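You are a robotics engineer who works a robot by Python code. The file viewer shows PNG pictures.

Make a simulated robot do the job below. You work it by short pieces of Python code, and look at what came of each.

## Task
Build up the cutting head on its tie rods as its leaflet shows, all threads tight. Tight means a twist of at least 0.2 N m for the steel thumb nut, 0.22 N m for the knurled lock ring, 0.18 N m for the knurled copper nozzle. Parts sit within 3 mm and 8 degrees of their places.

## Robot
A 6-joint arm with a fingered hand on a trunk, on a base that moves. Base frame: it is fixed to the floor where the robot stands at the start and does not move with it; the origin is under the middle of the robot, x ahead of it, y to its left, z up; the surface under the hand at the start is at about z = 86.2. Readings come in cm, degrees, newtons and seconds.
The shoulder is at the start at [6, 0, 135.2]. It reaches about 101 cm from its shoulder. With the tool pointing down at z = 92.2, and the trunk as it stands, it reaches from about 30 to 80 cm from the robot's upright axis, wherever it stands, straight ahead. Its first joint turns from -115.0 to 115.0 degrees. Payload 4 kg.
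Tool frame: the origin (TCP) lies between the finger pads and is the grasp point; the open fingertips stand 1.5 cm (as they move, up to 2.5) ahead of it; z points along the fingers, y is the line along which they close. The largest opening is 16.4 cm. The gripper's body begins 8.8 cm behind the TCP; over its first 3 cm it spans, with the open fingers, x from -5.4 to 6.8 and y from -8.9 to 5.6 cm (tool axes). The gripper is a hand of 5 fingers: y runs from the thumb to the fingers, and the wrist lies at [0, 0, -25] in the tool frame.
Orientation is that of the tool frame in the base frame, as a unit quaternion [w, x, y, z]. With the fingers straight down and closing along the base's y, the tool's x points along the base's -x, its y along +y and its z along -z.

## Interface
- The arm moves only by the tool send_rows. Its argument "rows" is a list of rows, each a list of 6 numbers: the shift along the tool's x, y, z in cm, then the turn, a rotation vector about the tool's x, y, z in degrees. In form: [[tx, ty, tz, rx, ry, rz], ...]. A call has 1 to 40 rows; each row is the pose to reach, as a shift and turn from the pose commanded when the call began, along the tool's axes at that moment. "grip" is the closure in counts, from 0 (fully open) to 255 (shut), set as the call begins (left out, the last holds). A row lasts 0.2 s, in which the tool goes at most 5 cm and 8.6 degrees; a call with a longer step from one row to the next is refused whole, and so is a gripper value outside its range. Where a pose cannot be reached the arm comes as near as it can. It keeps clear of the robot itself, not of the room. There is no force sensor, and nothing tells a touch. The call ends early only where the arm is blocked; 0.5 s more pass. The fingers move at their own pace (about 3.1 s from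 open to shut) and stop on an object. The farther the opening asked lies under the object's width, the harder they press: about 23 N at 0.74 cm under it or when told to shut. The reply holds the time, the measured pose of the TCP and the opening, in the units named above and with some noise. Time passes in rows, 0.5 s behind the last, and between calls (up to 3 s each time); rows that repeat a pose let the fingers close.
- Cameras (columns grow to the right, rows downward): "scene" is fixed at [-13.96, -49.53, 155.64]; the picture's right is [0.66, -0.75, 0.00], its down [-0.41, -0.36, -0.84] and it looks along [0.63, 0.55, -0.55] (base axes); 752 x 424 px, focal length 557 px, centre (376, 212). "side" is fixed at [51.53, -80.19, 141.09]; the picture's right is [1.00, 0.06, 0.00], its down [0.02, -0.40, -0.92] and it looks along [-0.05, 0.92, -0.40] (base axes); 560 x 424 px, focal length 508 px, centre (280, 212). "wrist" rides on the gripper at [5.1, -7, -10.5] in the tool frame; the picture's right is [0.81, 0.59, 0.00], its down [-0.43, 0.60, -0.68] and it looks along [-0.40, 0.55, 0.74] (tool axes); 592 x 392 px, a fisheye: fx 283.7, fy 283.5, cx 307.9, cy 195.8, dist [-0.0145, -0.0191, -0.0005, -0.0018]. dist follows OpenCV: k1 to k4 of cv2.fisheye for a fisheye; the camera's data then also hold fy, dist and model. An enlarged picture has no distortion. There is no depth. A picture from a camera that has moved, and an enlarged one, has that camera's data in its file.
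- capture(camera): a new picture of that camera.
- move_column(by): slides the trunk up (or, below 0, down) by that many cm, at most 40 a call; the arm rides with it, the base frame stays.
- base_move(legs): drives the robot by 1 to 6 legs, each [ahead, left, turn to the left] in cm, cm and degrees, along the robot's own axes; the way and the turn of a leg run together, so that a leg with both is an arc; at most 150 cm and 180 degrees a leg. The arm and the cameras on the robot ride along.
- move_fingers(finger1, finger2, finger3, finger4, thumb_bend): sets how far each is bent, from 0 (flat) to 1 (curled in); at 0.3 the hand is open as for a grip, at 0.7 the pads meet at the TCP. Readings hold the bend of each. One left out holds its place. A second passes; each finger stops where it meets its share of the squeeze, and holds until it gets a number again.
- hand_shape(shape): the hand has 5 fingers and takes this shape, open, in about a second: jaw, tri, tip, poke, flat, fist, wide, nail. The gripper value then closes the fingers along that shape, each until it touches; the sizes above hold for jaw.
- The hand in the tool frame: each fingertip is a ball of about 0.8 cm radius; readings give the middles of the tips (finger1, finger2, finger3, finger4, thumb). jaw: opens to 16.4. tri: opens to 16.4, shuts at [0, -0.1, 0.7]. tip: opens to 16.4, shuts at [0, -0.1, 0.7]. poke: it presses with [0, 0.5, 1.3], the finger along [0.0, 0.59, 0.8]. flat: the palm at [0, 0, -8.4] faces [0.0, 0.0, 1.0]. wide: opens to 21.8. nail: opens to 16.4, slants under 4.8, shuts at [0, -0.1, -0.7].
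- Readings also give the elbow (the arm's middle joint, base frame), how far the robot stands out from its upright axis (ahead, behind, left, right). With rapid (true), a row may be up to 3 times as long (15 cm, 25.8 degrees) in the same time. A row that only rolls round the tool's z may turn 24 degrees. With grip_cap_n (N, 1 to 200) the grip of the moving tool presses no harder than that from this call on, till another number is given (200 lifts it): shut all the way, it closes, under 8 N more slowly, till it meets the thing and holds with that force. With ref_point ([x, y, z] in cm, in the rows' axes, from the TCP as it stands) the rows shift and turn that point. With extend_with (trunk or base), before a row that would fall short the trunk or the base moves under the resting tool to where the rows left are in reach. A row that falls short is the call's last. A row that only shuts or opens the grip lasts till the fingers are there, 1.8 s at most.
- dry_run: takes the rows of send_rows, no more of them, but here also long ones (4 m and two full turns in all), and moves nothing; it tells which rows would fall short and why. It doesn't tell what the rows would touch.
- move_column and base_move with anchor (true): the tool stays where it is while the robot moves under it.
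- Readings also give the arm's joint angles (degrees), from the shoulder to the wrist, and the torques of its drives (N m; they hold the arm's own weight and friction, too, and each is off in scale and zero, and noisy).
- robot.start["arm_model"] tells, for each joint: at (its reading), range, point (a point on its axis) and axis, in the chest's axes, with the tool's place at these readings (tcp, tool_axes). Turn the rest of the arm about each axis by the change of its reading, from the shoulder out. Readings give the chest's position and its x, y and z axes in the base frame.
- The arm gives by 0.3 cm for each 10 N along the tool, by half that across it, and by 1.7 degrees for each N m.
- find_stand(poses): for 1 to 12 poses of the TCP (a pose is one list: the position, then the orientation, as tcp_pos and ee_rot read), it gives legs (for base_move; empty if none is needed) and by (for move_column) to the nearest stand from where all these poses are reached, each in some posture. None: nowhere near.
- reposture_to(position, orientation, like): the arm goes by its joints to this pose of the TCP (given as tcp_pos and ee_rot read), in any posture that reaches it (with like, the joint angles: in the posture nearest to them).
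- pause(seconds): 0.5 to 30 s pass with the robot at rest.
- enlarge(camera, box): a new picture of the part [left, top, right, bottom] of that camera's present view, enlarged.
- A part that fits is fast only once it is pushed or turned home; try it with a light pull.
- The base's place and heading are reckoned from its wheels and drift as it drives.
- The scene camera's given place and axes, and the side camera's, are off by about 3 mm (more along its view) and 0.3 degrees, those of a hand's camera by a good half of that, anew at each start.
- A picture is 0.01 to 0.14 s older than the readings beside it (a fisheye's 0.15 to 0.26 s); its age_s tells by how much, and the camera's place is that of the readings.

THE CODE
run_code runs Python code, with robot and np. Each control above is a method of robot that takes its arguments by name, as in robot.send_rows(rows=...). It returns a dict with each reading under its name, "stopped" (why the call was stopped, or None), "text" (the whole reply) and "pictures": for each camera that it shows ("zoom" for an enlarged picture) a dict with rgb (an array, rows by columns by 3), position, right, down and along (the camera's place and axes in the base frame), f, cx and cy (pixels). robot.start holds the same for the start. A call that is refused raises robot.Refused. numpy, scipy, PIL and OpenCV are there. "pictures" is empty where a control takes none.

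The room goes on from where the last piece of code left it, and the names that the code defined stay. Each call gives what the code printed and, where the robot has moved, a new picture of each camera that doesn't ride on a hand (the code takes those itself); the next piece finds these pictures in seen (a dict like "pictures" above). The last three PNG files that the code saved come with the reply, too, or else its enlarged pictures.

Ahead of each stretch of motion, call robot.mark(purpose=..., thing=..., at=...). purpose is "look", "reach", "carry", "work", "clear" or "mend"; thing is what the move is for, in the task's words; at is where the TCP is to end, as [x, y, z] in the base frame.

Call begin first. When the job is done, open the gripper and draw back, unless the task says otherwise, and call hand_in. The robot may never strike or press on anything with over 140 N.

Request:
begin()

```text
The code runs in /workdir/runs/start0.
clock: 0.0
tcp_pos: [39.19, -30.19, 118.71]
ee_rot: [-0.001, 0.0, 1.0, 0.0]
grip_width: 16.39
shape: jaw
bend: [0.3, 0.3, 0.3, 0.3, 0.3]
fingertips: [[8.5, -2.78, 0.66], [5.34, 7.32, 0.69], [-5.31, 7.35, 0.71], [-8.57, -2.8, 0.67], [-0.07, -8.97, 0.7]]
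joint angles: [42.5, 14.3, 0.0, 118.5, 0.0, 47.2, -132.5]
joint torques: [-0.03, -15.96, 0.57, -5.21, 0.12, -0.06, -0.05]
elbow: [15.01, -8.32, 168.51]
trunk travel left (down, up): [-88.0, 11.0]
robot x, y, heading: [-0.26, -0.05, -0.3]
stands out: [48.8, 30.8, 30.8, 40.2]
chest position: [0.03, -0.06, 135.24]
chest axes: [[1.0, 0.0, -0.0008], [0.0, 1.0, 0.0002], [0.0008, -0.0002, 1.0]]
at 0 s; pictures: scene, side
```

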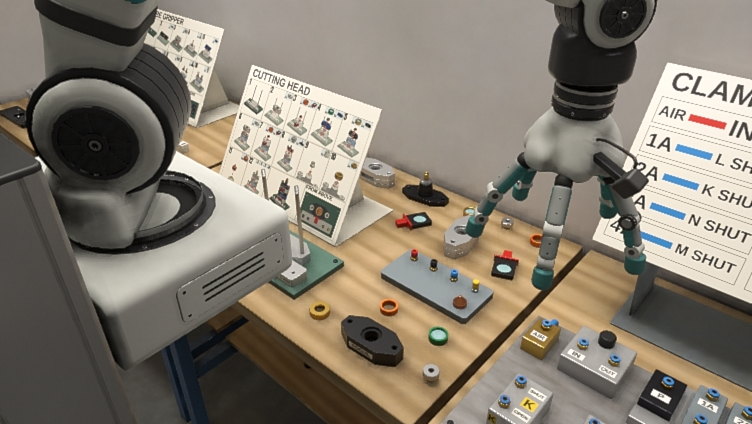

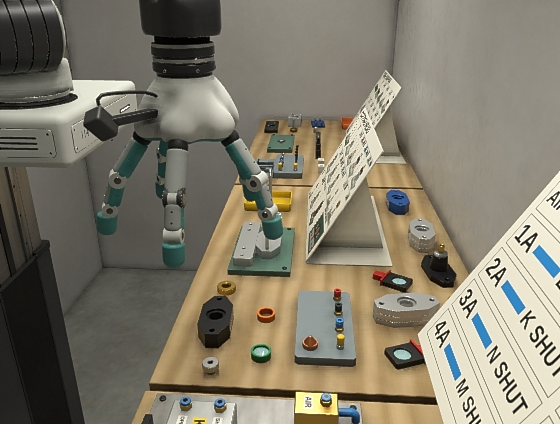

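```python
from PIL import Image
import json
print(robot.start.keys())
print(robot.start['arm_model'])
def sv(p,name):
    Image.fromarray(np.asarray(p['rgb']).astype(np.uint8)).save(name)
def zoom(cam,box,name=None):
    r=robot.enlarge(camera=cam,box=box)
    p=r['pictures']['zoom']
    if name: sv(p,name)
    return p
z=zoom('scene',[215,55,395,255],'a.png')
print({k:(v if k!='rgb' else v.shape) for k,v in z.items()})
```

```text
dict_keys(['stopped', 'text', 'clock', 'tcp_pos', 'ee_rot', 'grip_width', 'shape', 'bend', 'fingertips', 'joint angles', 'joint torques', 'elbow', 'trunk travel left (down, up)', 'robot x, y, heading', 'stands out', 'chest position', 'chest axes', 'pictures', 'arm_model'])
{'at': [42.48, 14.34, 0.0, 118.45, -0.02, 47.21, -132.47], 'range': [[-112.0, 112.0], [-18.0, 155.0], [0.0, 0.0], [2.0, 147.0], [-164.0, 164.0], [-81.0, 81.0], [-172.0, 172.0]], 'point': [[5.9, 0.02, -9.96], [5.9, 0.02, 0.04], [7.82, -1.75, 10.29], [15.1, -8.42, 33.26], [24.05, -16.62, 27.34], [38.94, -30.25, 8.67], [38.95, -30.25, 1.67]], 'axis': [[0.0008, -0.0002, -1.0], [0.6754, 0.7375, 0.0004], [0.0, 0.0, 0.0], [0.6754, 0.7375, 0.0004], [0.5417, -0.4957, -0.6789], [0.6752, 0.7376, 0.0002], [0.0006, -0.0003, -1.0]], 'slides': [False, False, False, False, False, False, False], 'tcp': [38.96, -30.26, -16.33], 'tool_axes': [[-1.0, 0.0, -0.0006], [0.0, 1.0, -0.0003], [0.0006, -0.0003, -1.0]]}
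{'position': array([-13.96, -49.53, 155.64]), 'right': array([ 0.6567, -0.7541,  0.    ]), 'down': array([-0.4121, -0.3589, -0.8375]), 'along': array([ 0.6316,  0.55  , -0.5464]), 'f': 1179.9, 'cx': 526.5, 'cy': 332.8, 'age_s': 0.042, 'rgb': (424, 752, 3)}
at 0 s; pictures: a.png
```

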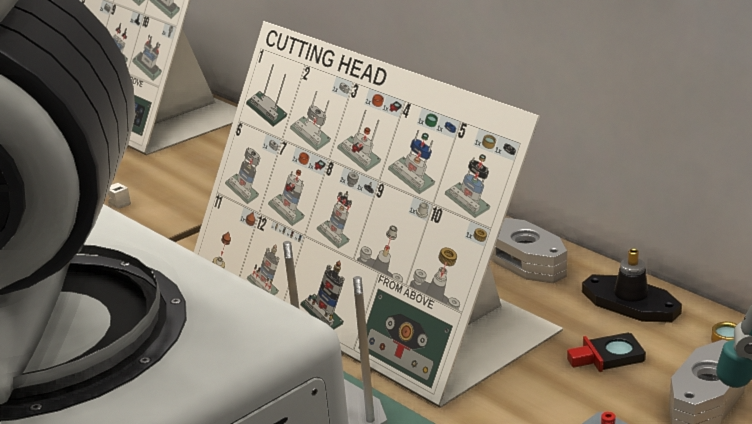

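```python
import cv2
S0=robot.start['pictures']['scene']; D0=robot.start['pictures']['side']
def mosaic(cam,box,sc=6,ref=None):
    ref=ref or (S0 if cam=='scene' else D0)
    H,W=ref['rgb'].shape[:2]
    w=W/sc; h=H/sc
    l,t,r,b=box
    out=np.zeros((int((b-t)*sc),int((r-l)*sc),3),np.uint8)
    y=t
    while y<b:
        x=l
        while x<r:
            x0=min(x,W-w); y0=min(y,H-h)
            p=zoom(cam,[x0,y0,x0+w,y0+h])
            s=p['f']/ref['f']
            # zoom px u -> ref px: (u-cx)/s+cx_ref
            A=np.array([[sc/s,0,((0-p['cx'])/s+ref['cx']-l)*sc],[0,sc/s,((0-p['cy'])/s+ref['cy']-t)*sc]])
            im=cv2.warpAffine(np.asarray(p['rgb']).astype(np.uint8),A,(out.shape[1],out.shape[0]),flags=cv2.INTER_CUBIC)
            m=cv2.warpAffine(np.ones(p['rgb'].shape[:2],np.uint8),A,(out.shape[1],out.shape[0]),flags=cv2.INTER_NEAREST)
            m=cv2.erode(m,np.ones((5,5),np.uint8))>0
            out[m]=im[m]
            x+=w-2
        y+=h-2
    return out
M=mosaic('scene',[215,60,390,250])
Image.fromarray(M).save('a.png'); print(M.shape)
```

```text
(1140, 1050, 3)
at 0 s; pictures: a.png
```

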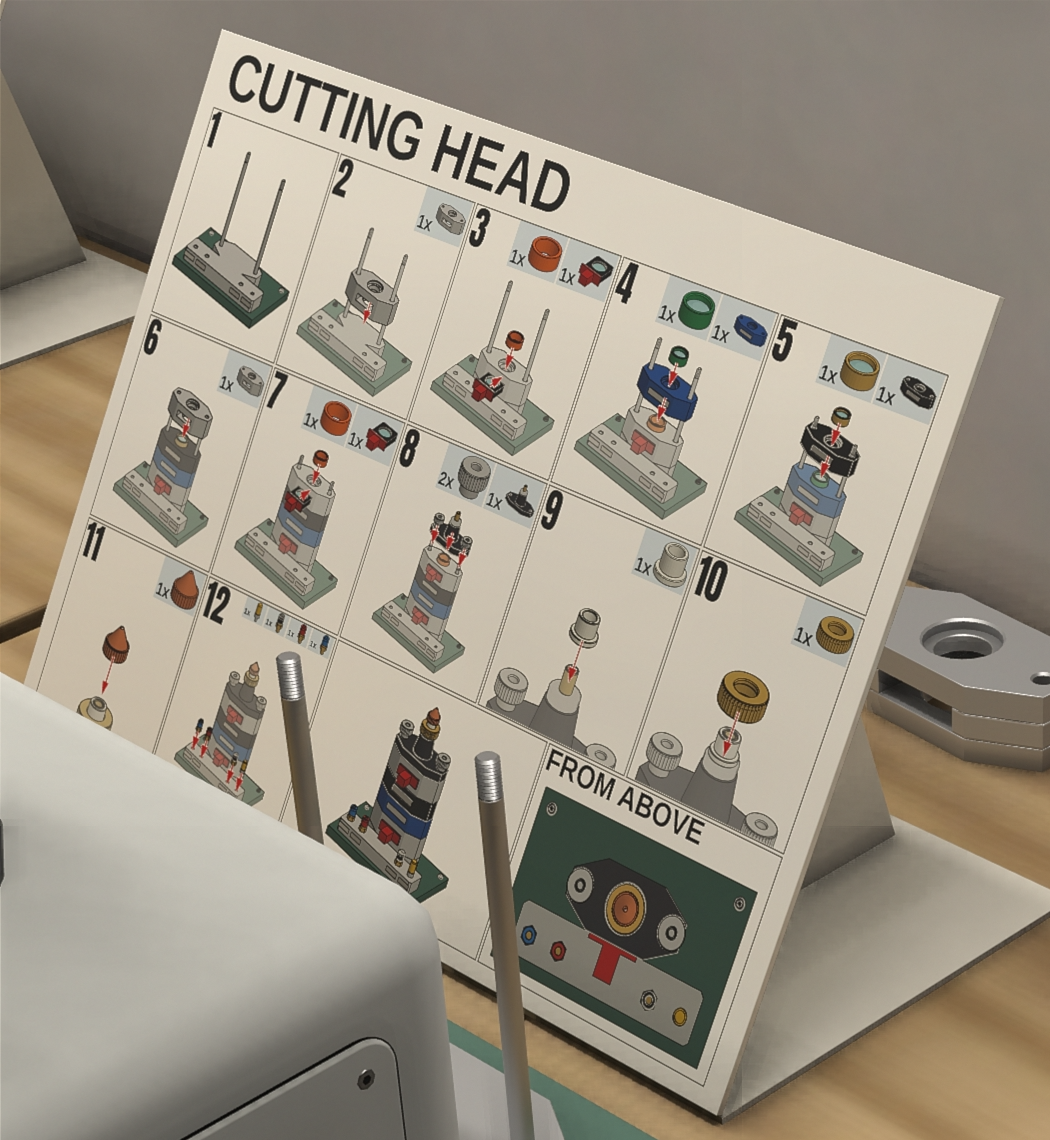

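```python
M=mosaic('scene',[260,150,560,400],sc=5)
Image.fromarray(M).save('a.png'); print(M.shape)
M=mosaic('side',[180,170,470,400],sc=5)
Image.fromarray(M).save('b.png'); print(M.shape)
```

```text
(1250, 1500, 3)
(1150, 1450, 3)
at 0 s; pictures: a.png, b.png
```

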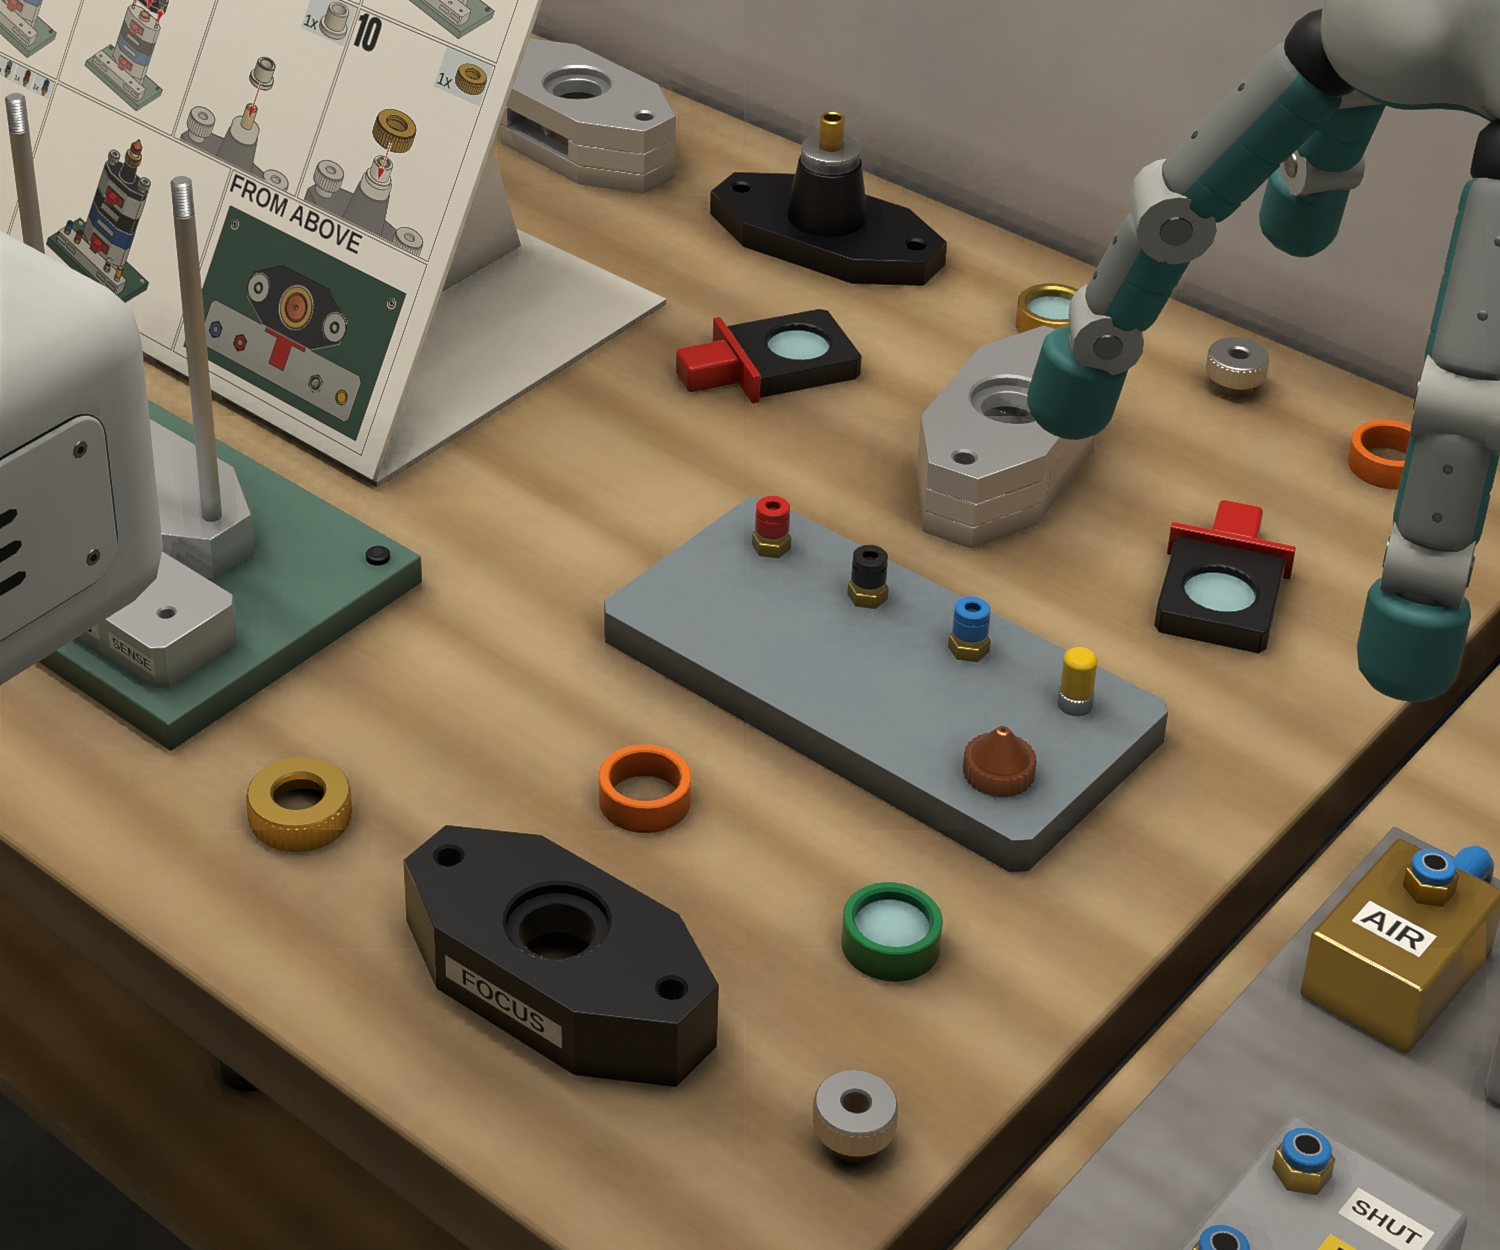

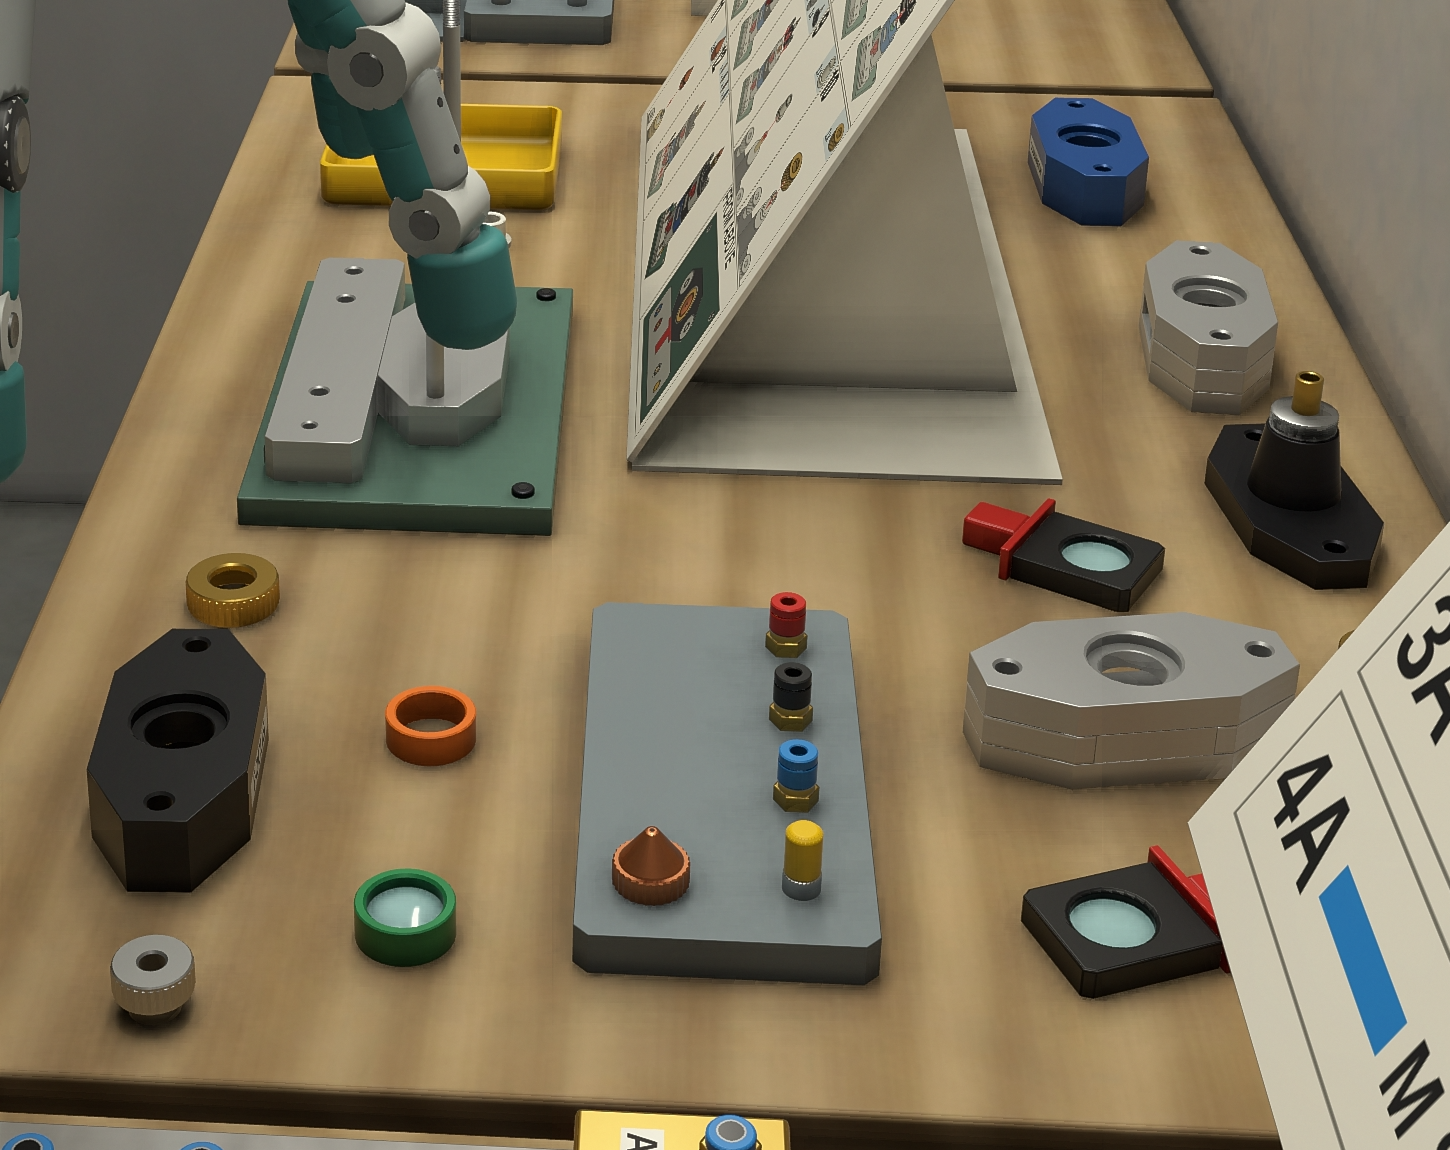

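```python
M=mosaic('scene',[200,60,390,250],sc=6)
off=90
src=np.float32([[221+off,30],[1002+off,297],[720+off,1117],[0,0]])
# use grid lines instead: panel grid corners
src=np.float32([[213+off,108],[947+off,374],[782+off,855],[89+off,514]])
dst=np.float32([[20,20],[2520,20],[2520,1270],[20,1270]])
Hh=cv2.getPerspectiveTransform(src,dst)
R=cv2.warpPerspective(M,Hh,(2560,1950),flags=cv2.INTER_CUBIC)
Image.fromarray(R[:660,:1540]).save('a.png')
Image.fromarray(R[:660,1480:]).save('b.png')
Image.fromarray(R[620:1300,:1540]).save('c.png')
```

```text
at 0 s; pictures: a.png, b.png, c.png
```

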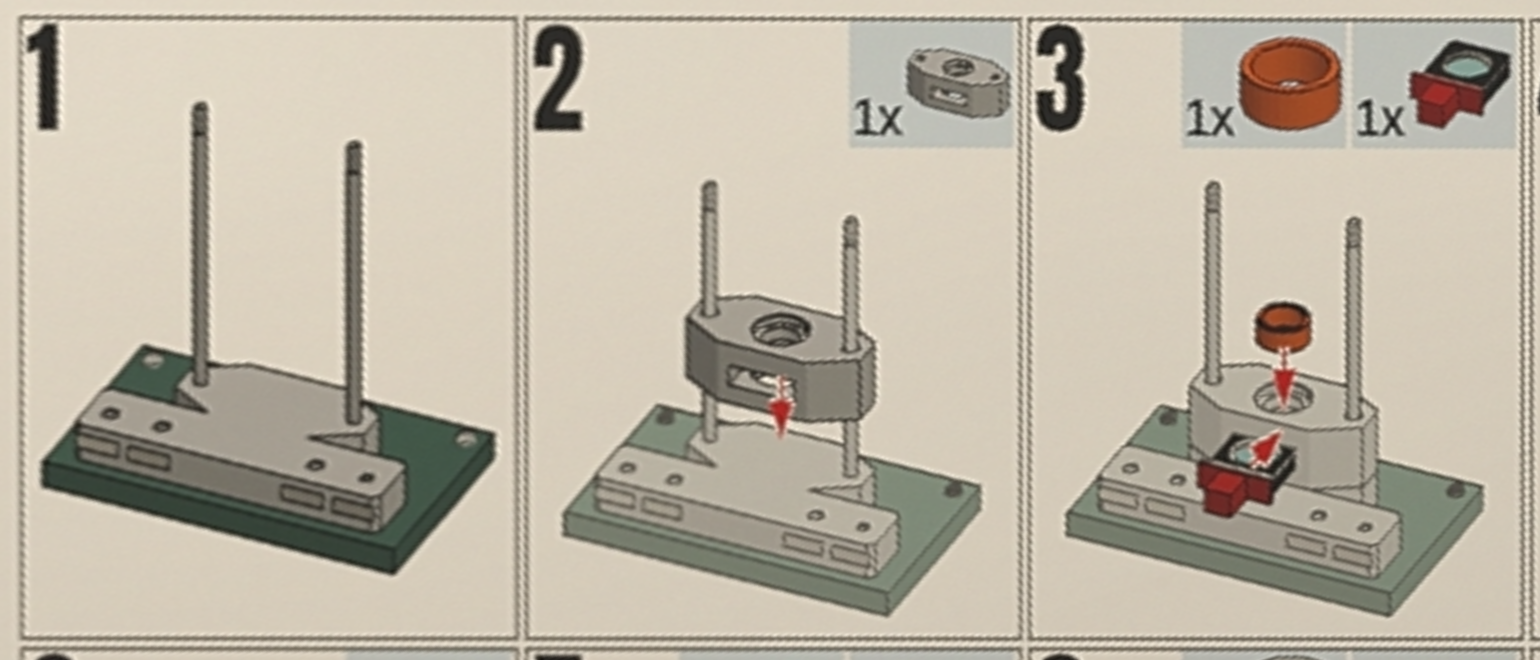

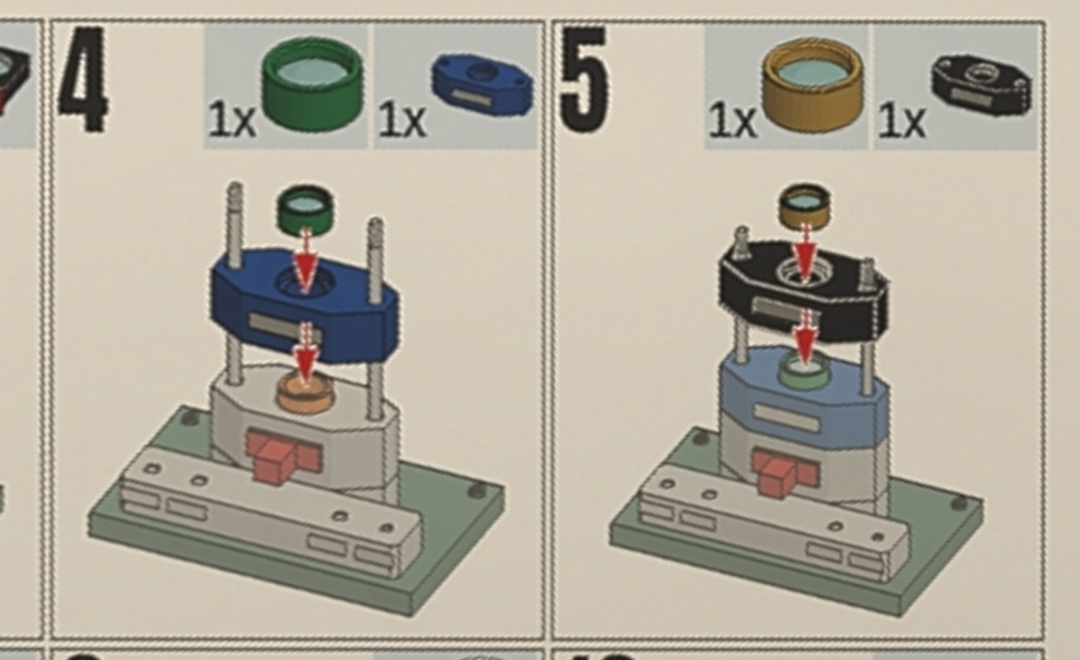

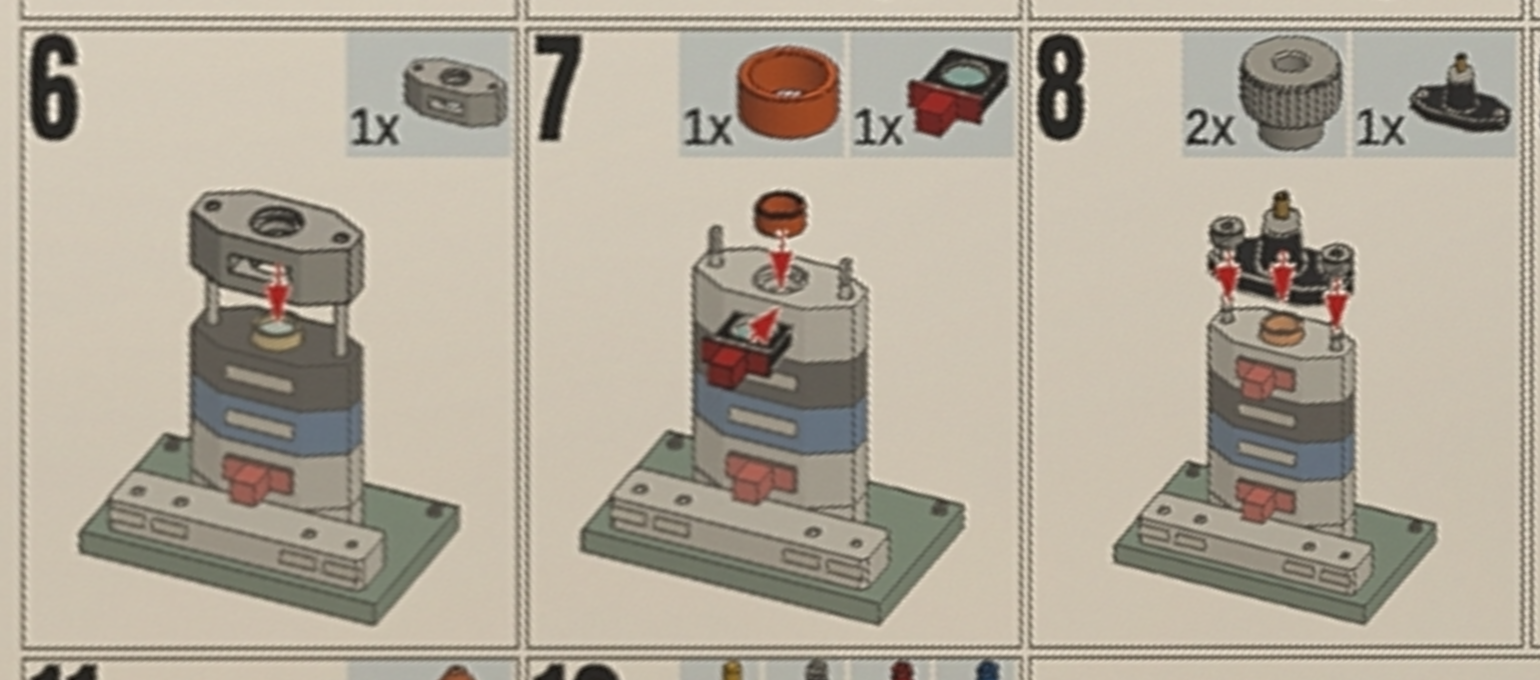

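```python
Image.fromarray(R[620:1300,1480:]).save('a.png')
Image.fromarray(R[1250:,:]).resize((1920,525)).save('b.png')
r=robot.capture(camera='wrist'); w=r['pictures']['wrist']; print({k:(v if k!='rgb' else v.shape) for k,v in w.items()})
Image.fromarray(w['rgb']).resize((1184,784),Image.BICUBIC).save('c.png')
```

```text
{'position': array([ 33.99, -37.22, 129.21]), 'right': array([-0.8089,  0.5879,  0.0021]), 'down': array([0.4337, 0.5945, 0.6771]), 'along': array([ 0.3968,  0.5487, -0.7359]), 'f': 283.7, 'cx': 307.9, 'cy': 195.8, 'fy': 283.5, 'dist': array([-0.0145, -0.0191, -0.0005, -0.0018]), 'model': 'fisheye', 'age_s': 0.211, 'rgb': (392, 592, 3)}
at 0 s; pictures: a.png, b.png, c.png
```

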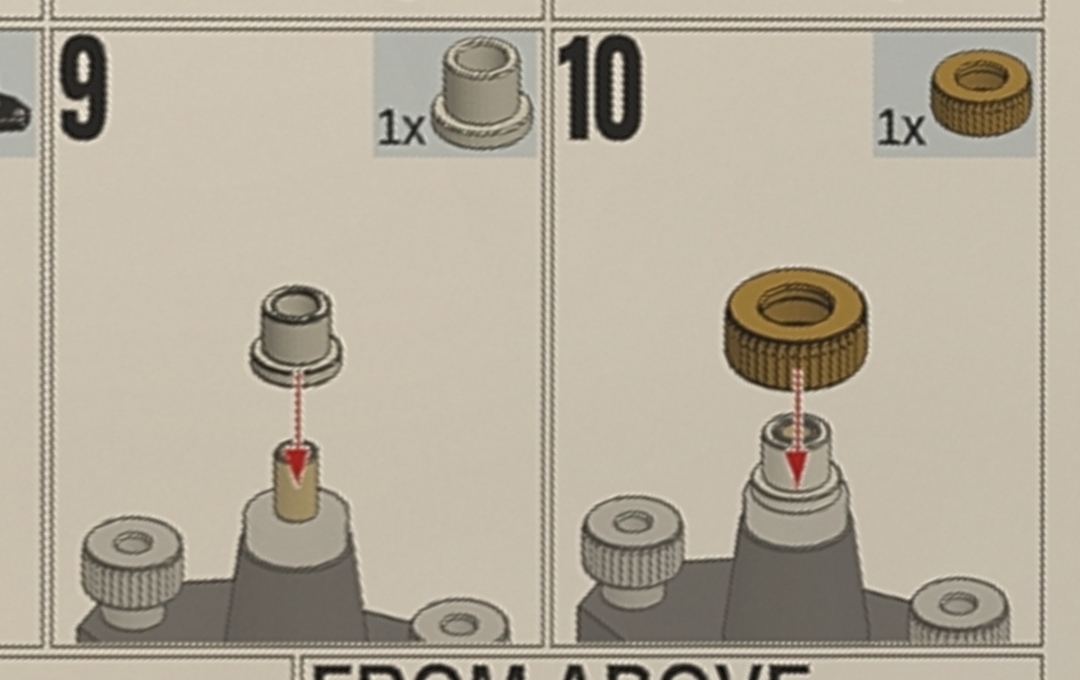

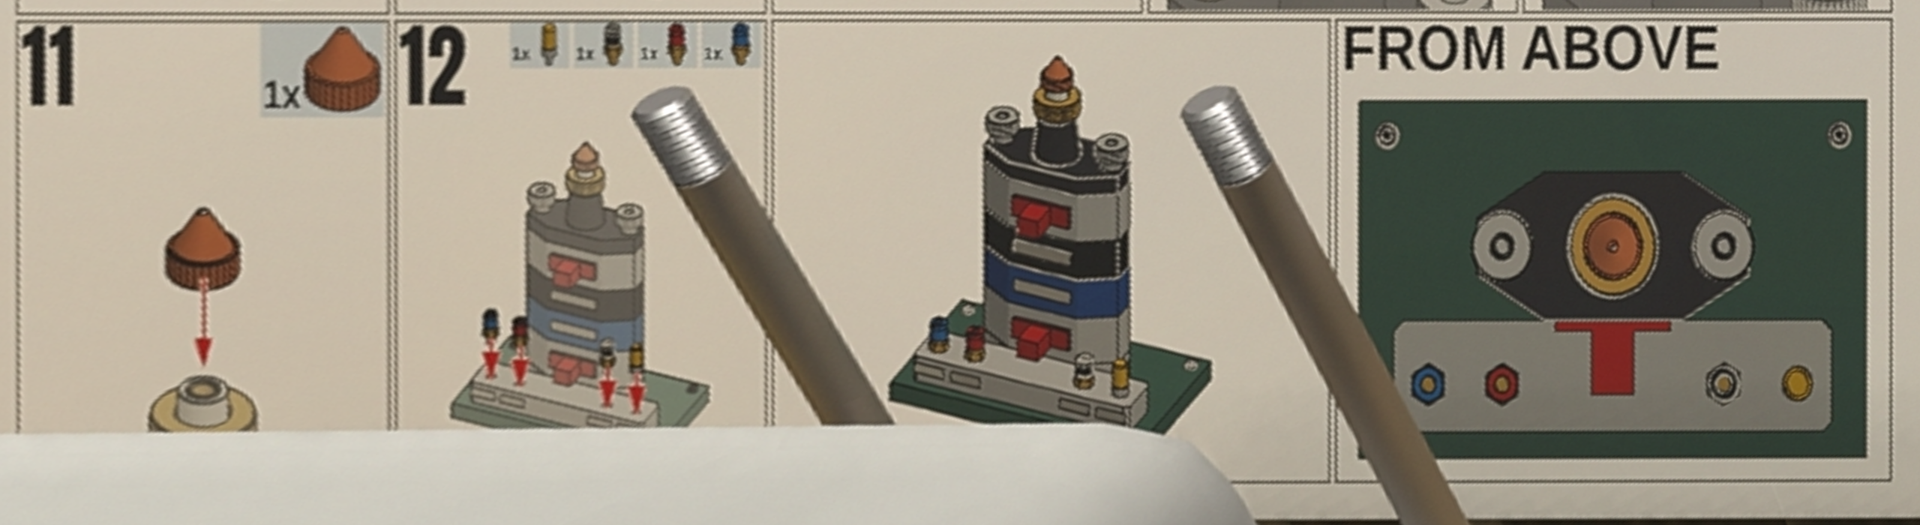

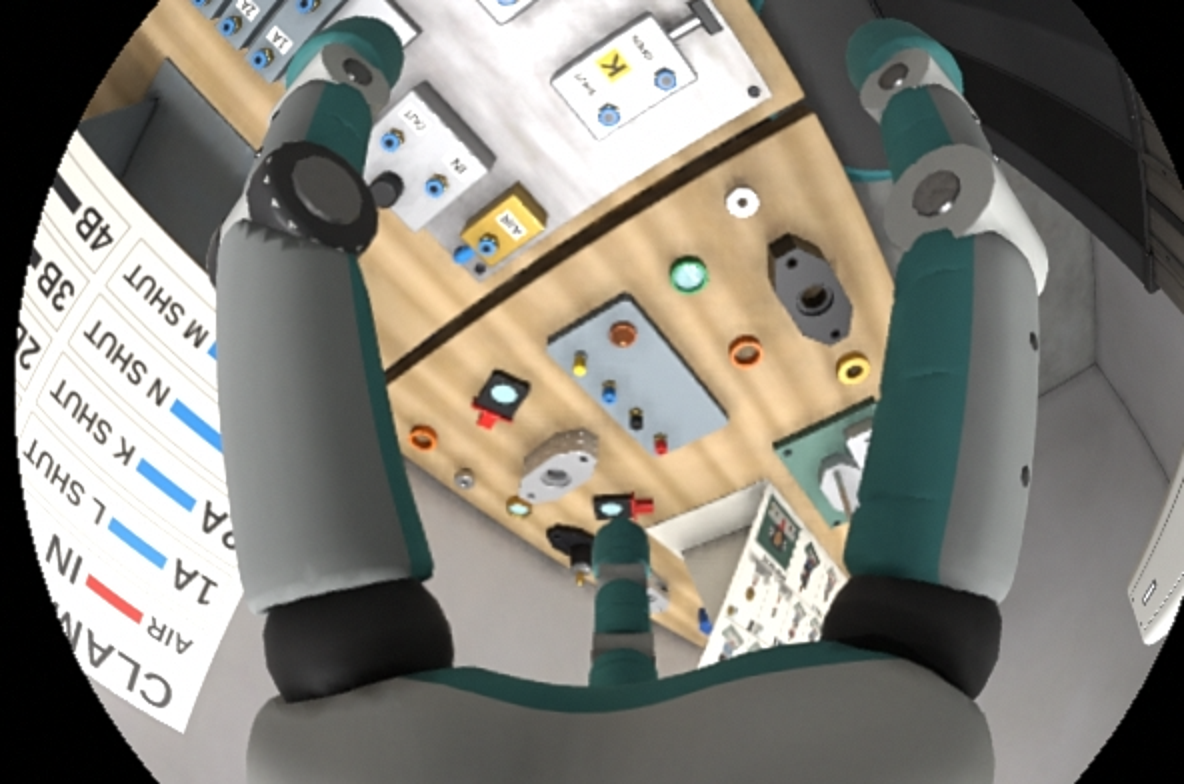

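```python
from scipy.spatial.transform import Rotation as Rot
np.set_printoptions(precision=2,suppress=True,linewidth=160)
def ray(c,u,v):
    d=np.array(c['right'])*(u-c['cx'])/c['f']+np.array(c['down'])*(v-c['cy'])/c['f']+np.array(c['along'])
    return np.array(c['position'],float),d/np.linalg.norm(d)
def onz(c,u,v,z):
    o,d=ray(c,u,v); return o+d*(z-o[2])/d[2]
def tri(rays):
    A=np.zeros((3,3));b=np.zeros(3)
    for o,d in rays:
        P=np.eye(3)-np.outer(d,d);A+=P;b+=P@o
    x=np.linalg.solve(A,b)
    return x,[float(np.linalg.norm(np.cross(x-o,d))) for o,d in rays]
def proj(c,p):
    q=np.asarray(p,float)-np.array(c['position'])
    z=q@np.array(c['along'])
    return np.stack([c['cx']+c['f']*(q@np.array(c['right']))/z,c['cy']+c['f']*(q@np.array(c['down']))/z],-1)
sA=lambda x,y:(260+x/5,150+y/5)
sB=lambda x,y:(180+x/5,170+y/5)
pts={'nut1top':((856,1101),(152,961)),'focus h1':((671,988),(159,801)),'focus h2':((449,856),(196,645)),
'focus c':((557,919),(179,718)),'green':((892,916),(405,901)),'orange1':((645,772),(431,713)),'lock':((299,790),(233,574)),
'nozzle tip':((1002,731),(652,830)),'yellow':((1080,657),(804,830)),'blue f':((972,607),(798,750)),'black f':((870,555),(793,672)),'red f':((773,505),(788,601)),
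'cap tip':((832,117),(1309,377)),'cap h1':((916,243),(1335,546)),'cap h2':((741,186),(1252,435)),'greyA h1':((645,115),(1220,335)),'greyA c':((577,81),(1209,291)),
'greyB h1':((964,457),(1007,666)),'drawer1 glass':((798,344),(1096,555)),'drawer2 glass':((1220,591),(1112,922)),'screw':((377,553),(523,488)),'hole4':((166,612),(310,425)),
'plate corner':((171,724),(238,498)),'plate c bot':((171,749),(238,523)),'plate c2':((421,559),(552,509)),'plate c2 bot':((421,582),(551,533)),'rod base':((211,516),(435,395))}
P0={}
for k,(a,b) in pts.items():
    x,e=tri([ray(S0,*sA(*a)),ray(D0,*sB(*b))]); P0[k]=x; print(k,x,np.round(e,2))
```

```text
nut1top [ 36.87 -16.75  87.04] [0.15 0.15]
focus h1 [35.93 -9.96 88.1 ] [0.16 0.16]
focus h2 [35.6  -0.4  88.08] [0.16 0.16]
focus c [35.78 -5.16 88.13] [0.16 0.16]
green [ 44.56 -12.67  86.5 ] [0.12 0.12]
orange1 [44.56 -1.69 86.38] [0.06 0.06]
lock [35.74  7.23 86.43] [0.2 0.2]
nozzle tip [ 52.65 -11.5   88.79] [0.16 0.16]
yellow [ 57.63 -11.57  89.07] [0.14 0.14]
blue f [57.69 -6.78 88.81] [0.13 0.13]
black f [57.76 -1.98 88.79] [0.14 0.14]
red f [57.81  2.81 88.79] [0.13 0.13]
cap tip [80.22 16.78 91.84] [0.09 0.09]
cap h1 [80.83 11.97 86.53] [0.08 0.08]
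cap h2 [79.47 21.41 86.56] [0.05 0.05]
greyA h1 [78.96 27.13 88.67] [0.08 0.08]
greyA c [79.42 31.99 88.65] [0.07 0.07]
greyB h1 [65.6 -1.  88.7] [0.13 0.13]
drawer1 glass [71.03 11.48 86.01] [0.13 0.13]
drawer2 glass [ 67.87 -11.91  86.09] [0.11 0.11]
screw [47.17 14.5  86.68] [0.15 0.15]
hole4 [37.81 16.42 88.4 ] [0.16 0.16]
plate corner [35.05 13.3  86.46] [0.17 0.17]
plate c bot [34.99 13.38 85.2 ] [0.16 0.16]
plate c2 [48.43 13.3  86.32] [0.21 0.21]
plate c2 bot [48.4  13.32 85.14] [0.2 0.2]
rod base [43.01 19.56 88.39] [0.14 0.14]
at 0 s; pictures: none, as the robot has not moved
```

```python
M=mosaic('side',[70,0,300,280],sc=4); Image.fromarray(M).save('a.png')
M=mosaic('scene',[450,0,670,300],sc=4); Image.fromarray(M).save('b.png')
M=mosaic('scene',[0,130,420,424],sc=3); Image.fromarray(np.clip((M/255.)**0.6*255,0,255).astype(np.uint8)).save('c.png')
```

```text
at 0 s; pictures: a.png, b.png, c.png
```

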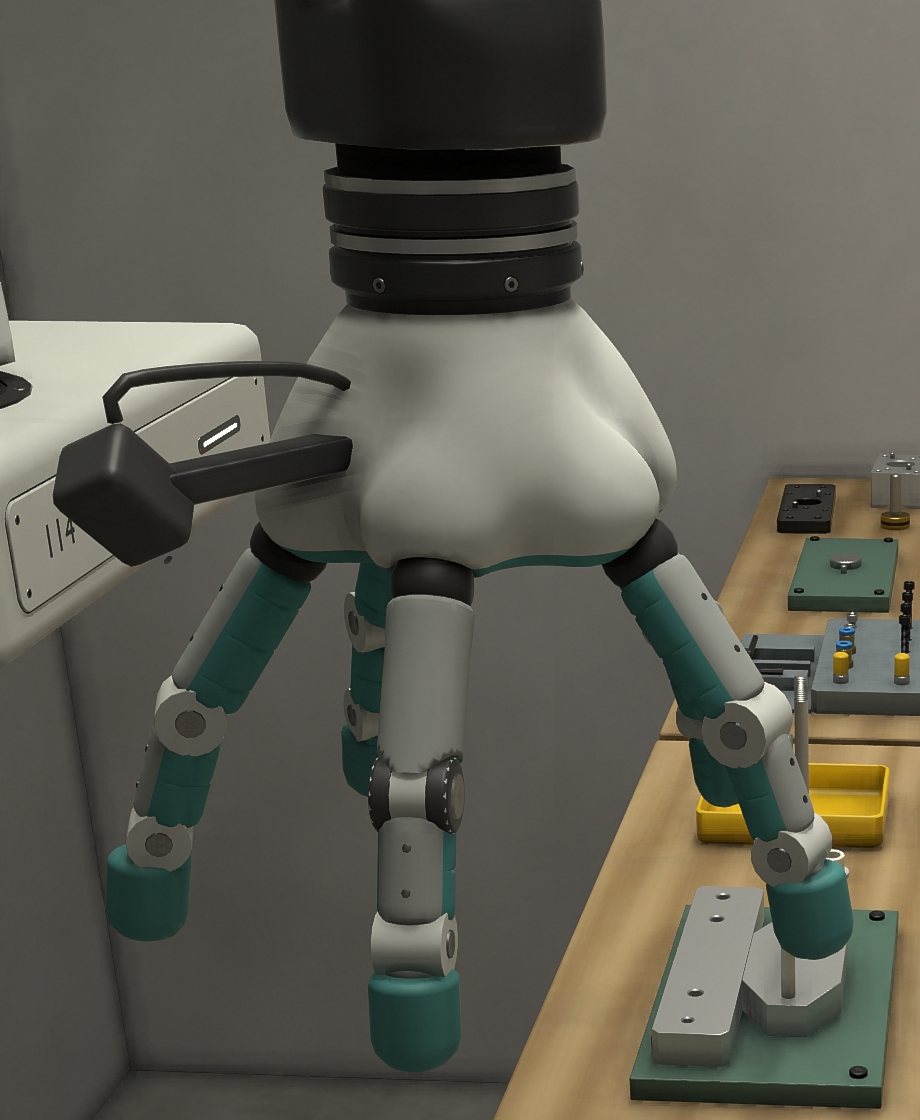

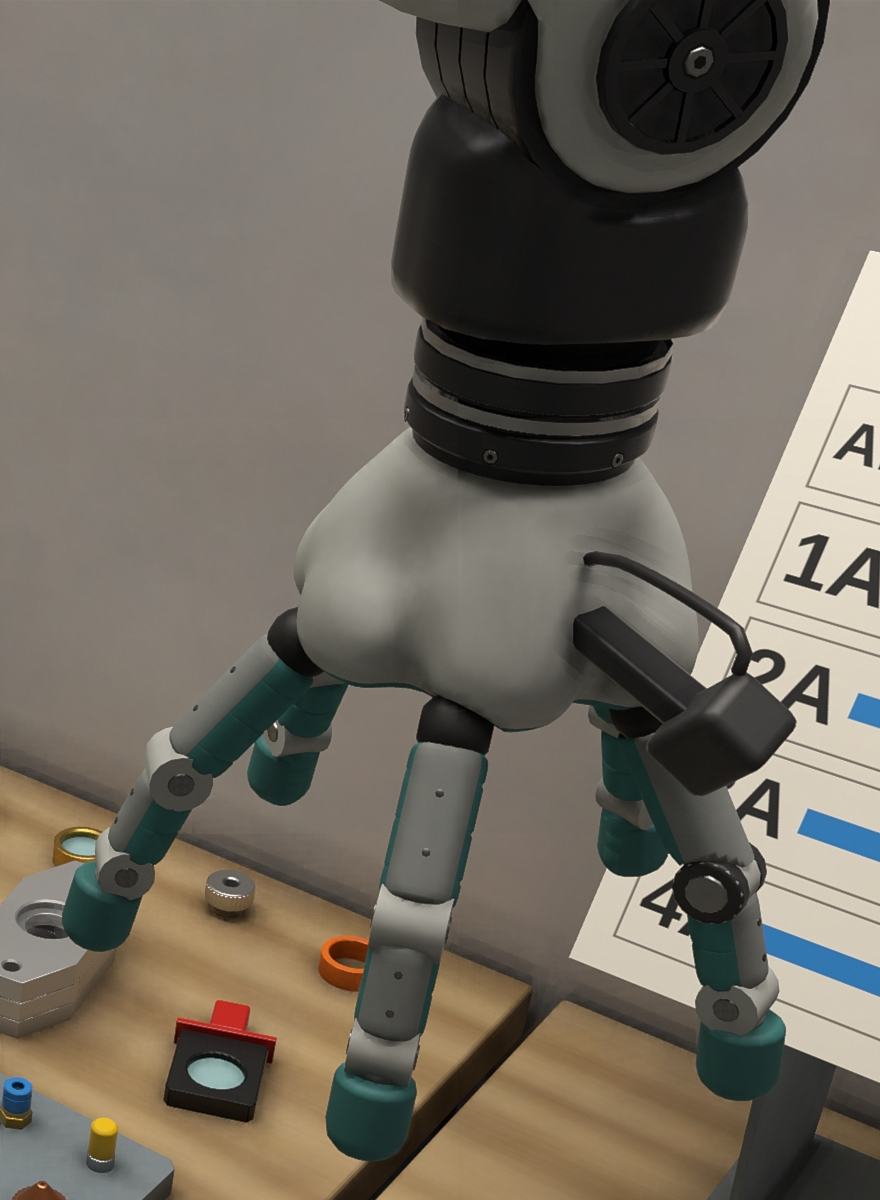

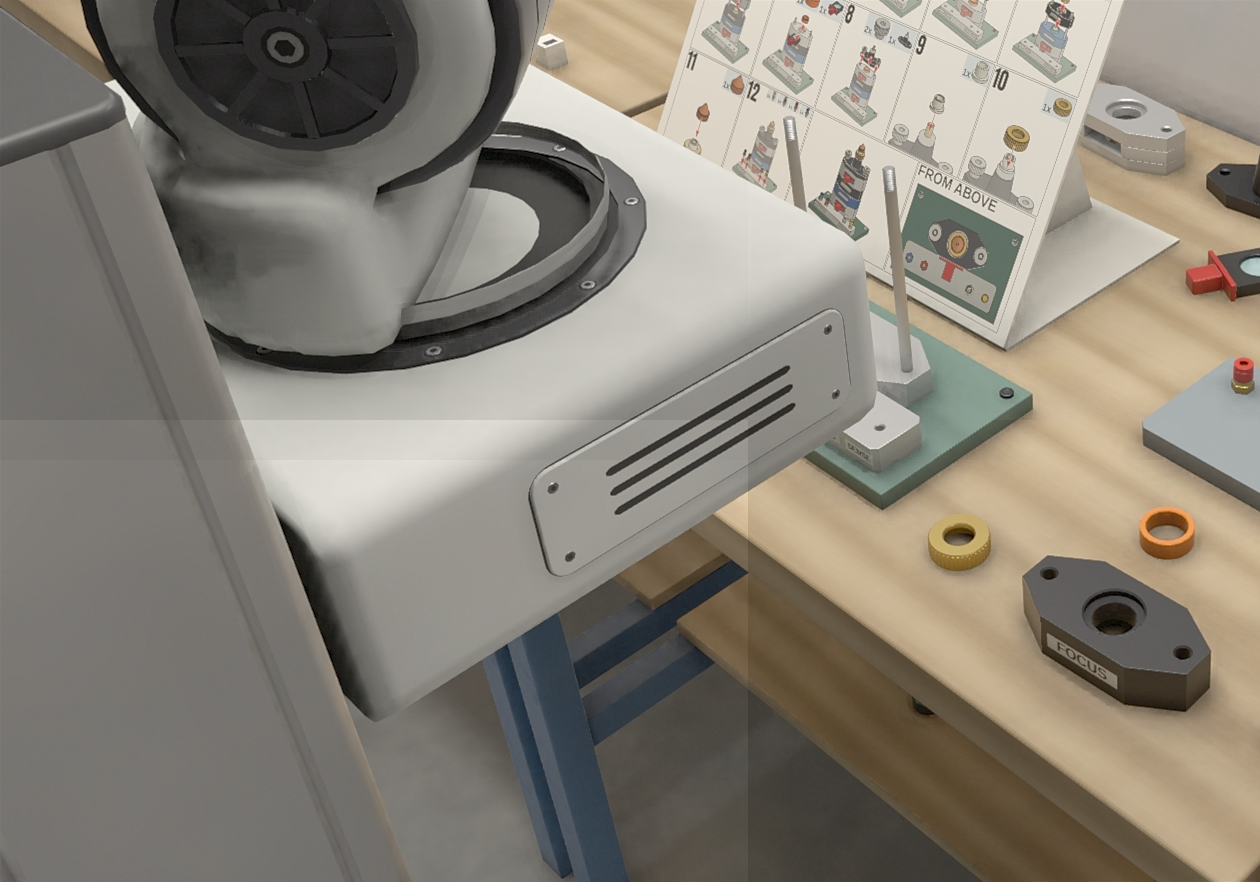

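```python
def q2R(q): return Rot.from_quat([q[1],q[2],q[3],q[0]]).as_matrix()
def R2q(R):
    q=Rot.from_matrix(R).as_quat(); return [q[3],q[0],q[1],q[2]]
ZT=85.2
print('table front',onz(S0,*sA(0,833),ZT),onz(S0,*sA(640,1245),ZT),onz(D0,*sB(0,705),ZT),onz(D0,*sB(275,76),ZT))
print('table back',onz(D0,*sB(1213,97),ZT),onz(D0,*sB(1445,520),ZT),onz(S0,450+532/4,987/4,ZT))
print('leaflet base',onz(D0,*sB(629,467),ZT),onz(D0,*sB(1061,482),ZT),onz(D0,*sB(966,129),ZT))
print('leaflet top R',tri([ray(S0,215+1002/6,60+297/6),ray(D0,383,146)]))
print('leaflet top L',tri([ray(S0,215+221/6,60+30/6),ray(D0,372,118)]))
print('rod1 top',tri([ray(S0,215+487/6,60+760/6),ray(D0,70+801/4,680/4)]))
print('chest',tri([ray(S0,850/3,130+240/3),ray(D0,70+100/4,440/4)]))
print('blue',onz(D0,*sB(1076,104),88.1),onz(D0,*sB(1102,167),88.1))
print('sleeve',onz(D0,*sB(492,218),87.2))
print('tray',onz(D0,*sB(322,205),ZT),onz(D0,*sB(555,210),ZT))
print('gold',onz(S0,450+78/4,840/4,86.4),'nut2',onz(S0,450+231/4,883/4,87.0),'orange2',onz(S0,450+347/4,951/4,86.4))
print('legs',onz(S0,560/3,130+872/3,0))
st=robot.start
Rt=q2R(st['ee_rot']); tp=np.array(st['tcp_pos'])
for cam,c,box,fn in (('side',D0,[70,130,300,280],'a.png'),('scene',S0,[450,150,670,300],'b.png')):
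    M=mosaic(cam,box,sc=6)
    for f in st['fingertips']:
        p=tp+Rt@np.array(f); uv=(proj(c,p)-box[:2])*6; rr=0.8*c['f']*6/((p-c['position'])@c['along'])
        cv2.circle(M,(int(uv[0]),int(uv[1])),int(rr),(255,0,0),1)
    Image.fromarray(M).save(fn)
M=mosaic('side',[290,50,470,230],sc=5); Image.fromarray(M).save('c.png')
```

```text
table front [27.81 14.5  85.2 ] [ 29.21 -14.37  85.2 ] [28.   -0.28 85.2 ] [29.12 68.13 85.2 ]
table back [87.12 67.69 85.2 ] [86.87 16.81 85.2 ] [ 86.06 -20.45  85.2 ]
leaflet base [51.75 19.49 85.2 ] [70.84 19.21 85.2 ] [71.38 61.5  85.2 ]
leaflet top R (array([ 66.39,  18.8 , 112.18]), [0.5771792816584024, 0.5771792816584228])
leaflet top L (array([ 70.12,  65.75, 108.53]), [0.983642583203251, 0.9836425832032548])
rod1 top (array([ 43.24,  19.58, 105.4 ]), [1.6642885450075384, 1.6642885450075293])
chest (array([ 19.13,  -7.04, 123.41]), [1.6699278870523282, 1.6699278870523393])
blue [77.14 58.44 88.1 ] [77.11 48.93 88.1 ]
sleeve [44.27 42.24 87.2 ]
tray [34.5  48.05 85.2 ] [47.41 48.08 85.2 ]
gold [80.77  4.58 86.4 ] nut2 [81.79 -4.65 87.  ] orange2 [ 80.96 -12.18  86.4 ]
legs [31.94 72.03  0.  ]
at 0 s; pictures: a.png, b.png, c.png
```

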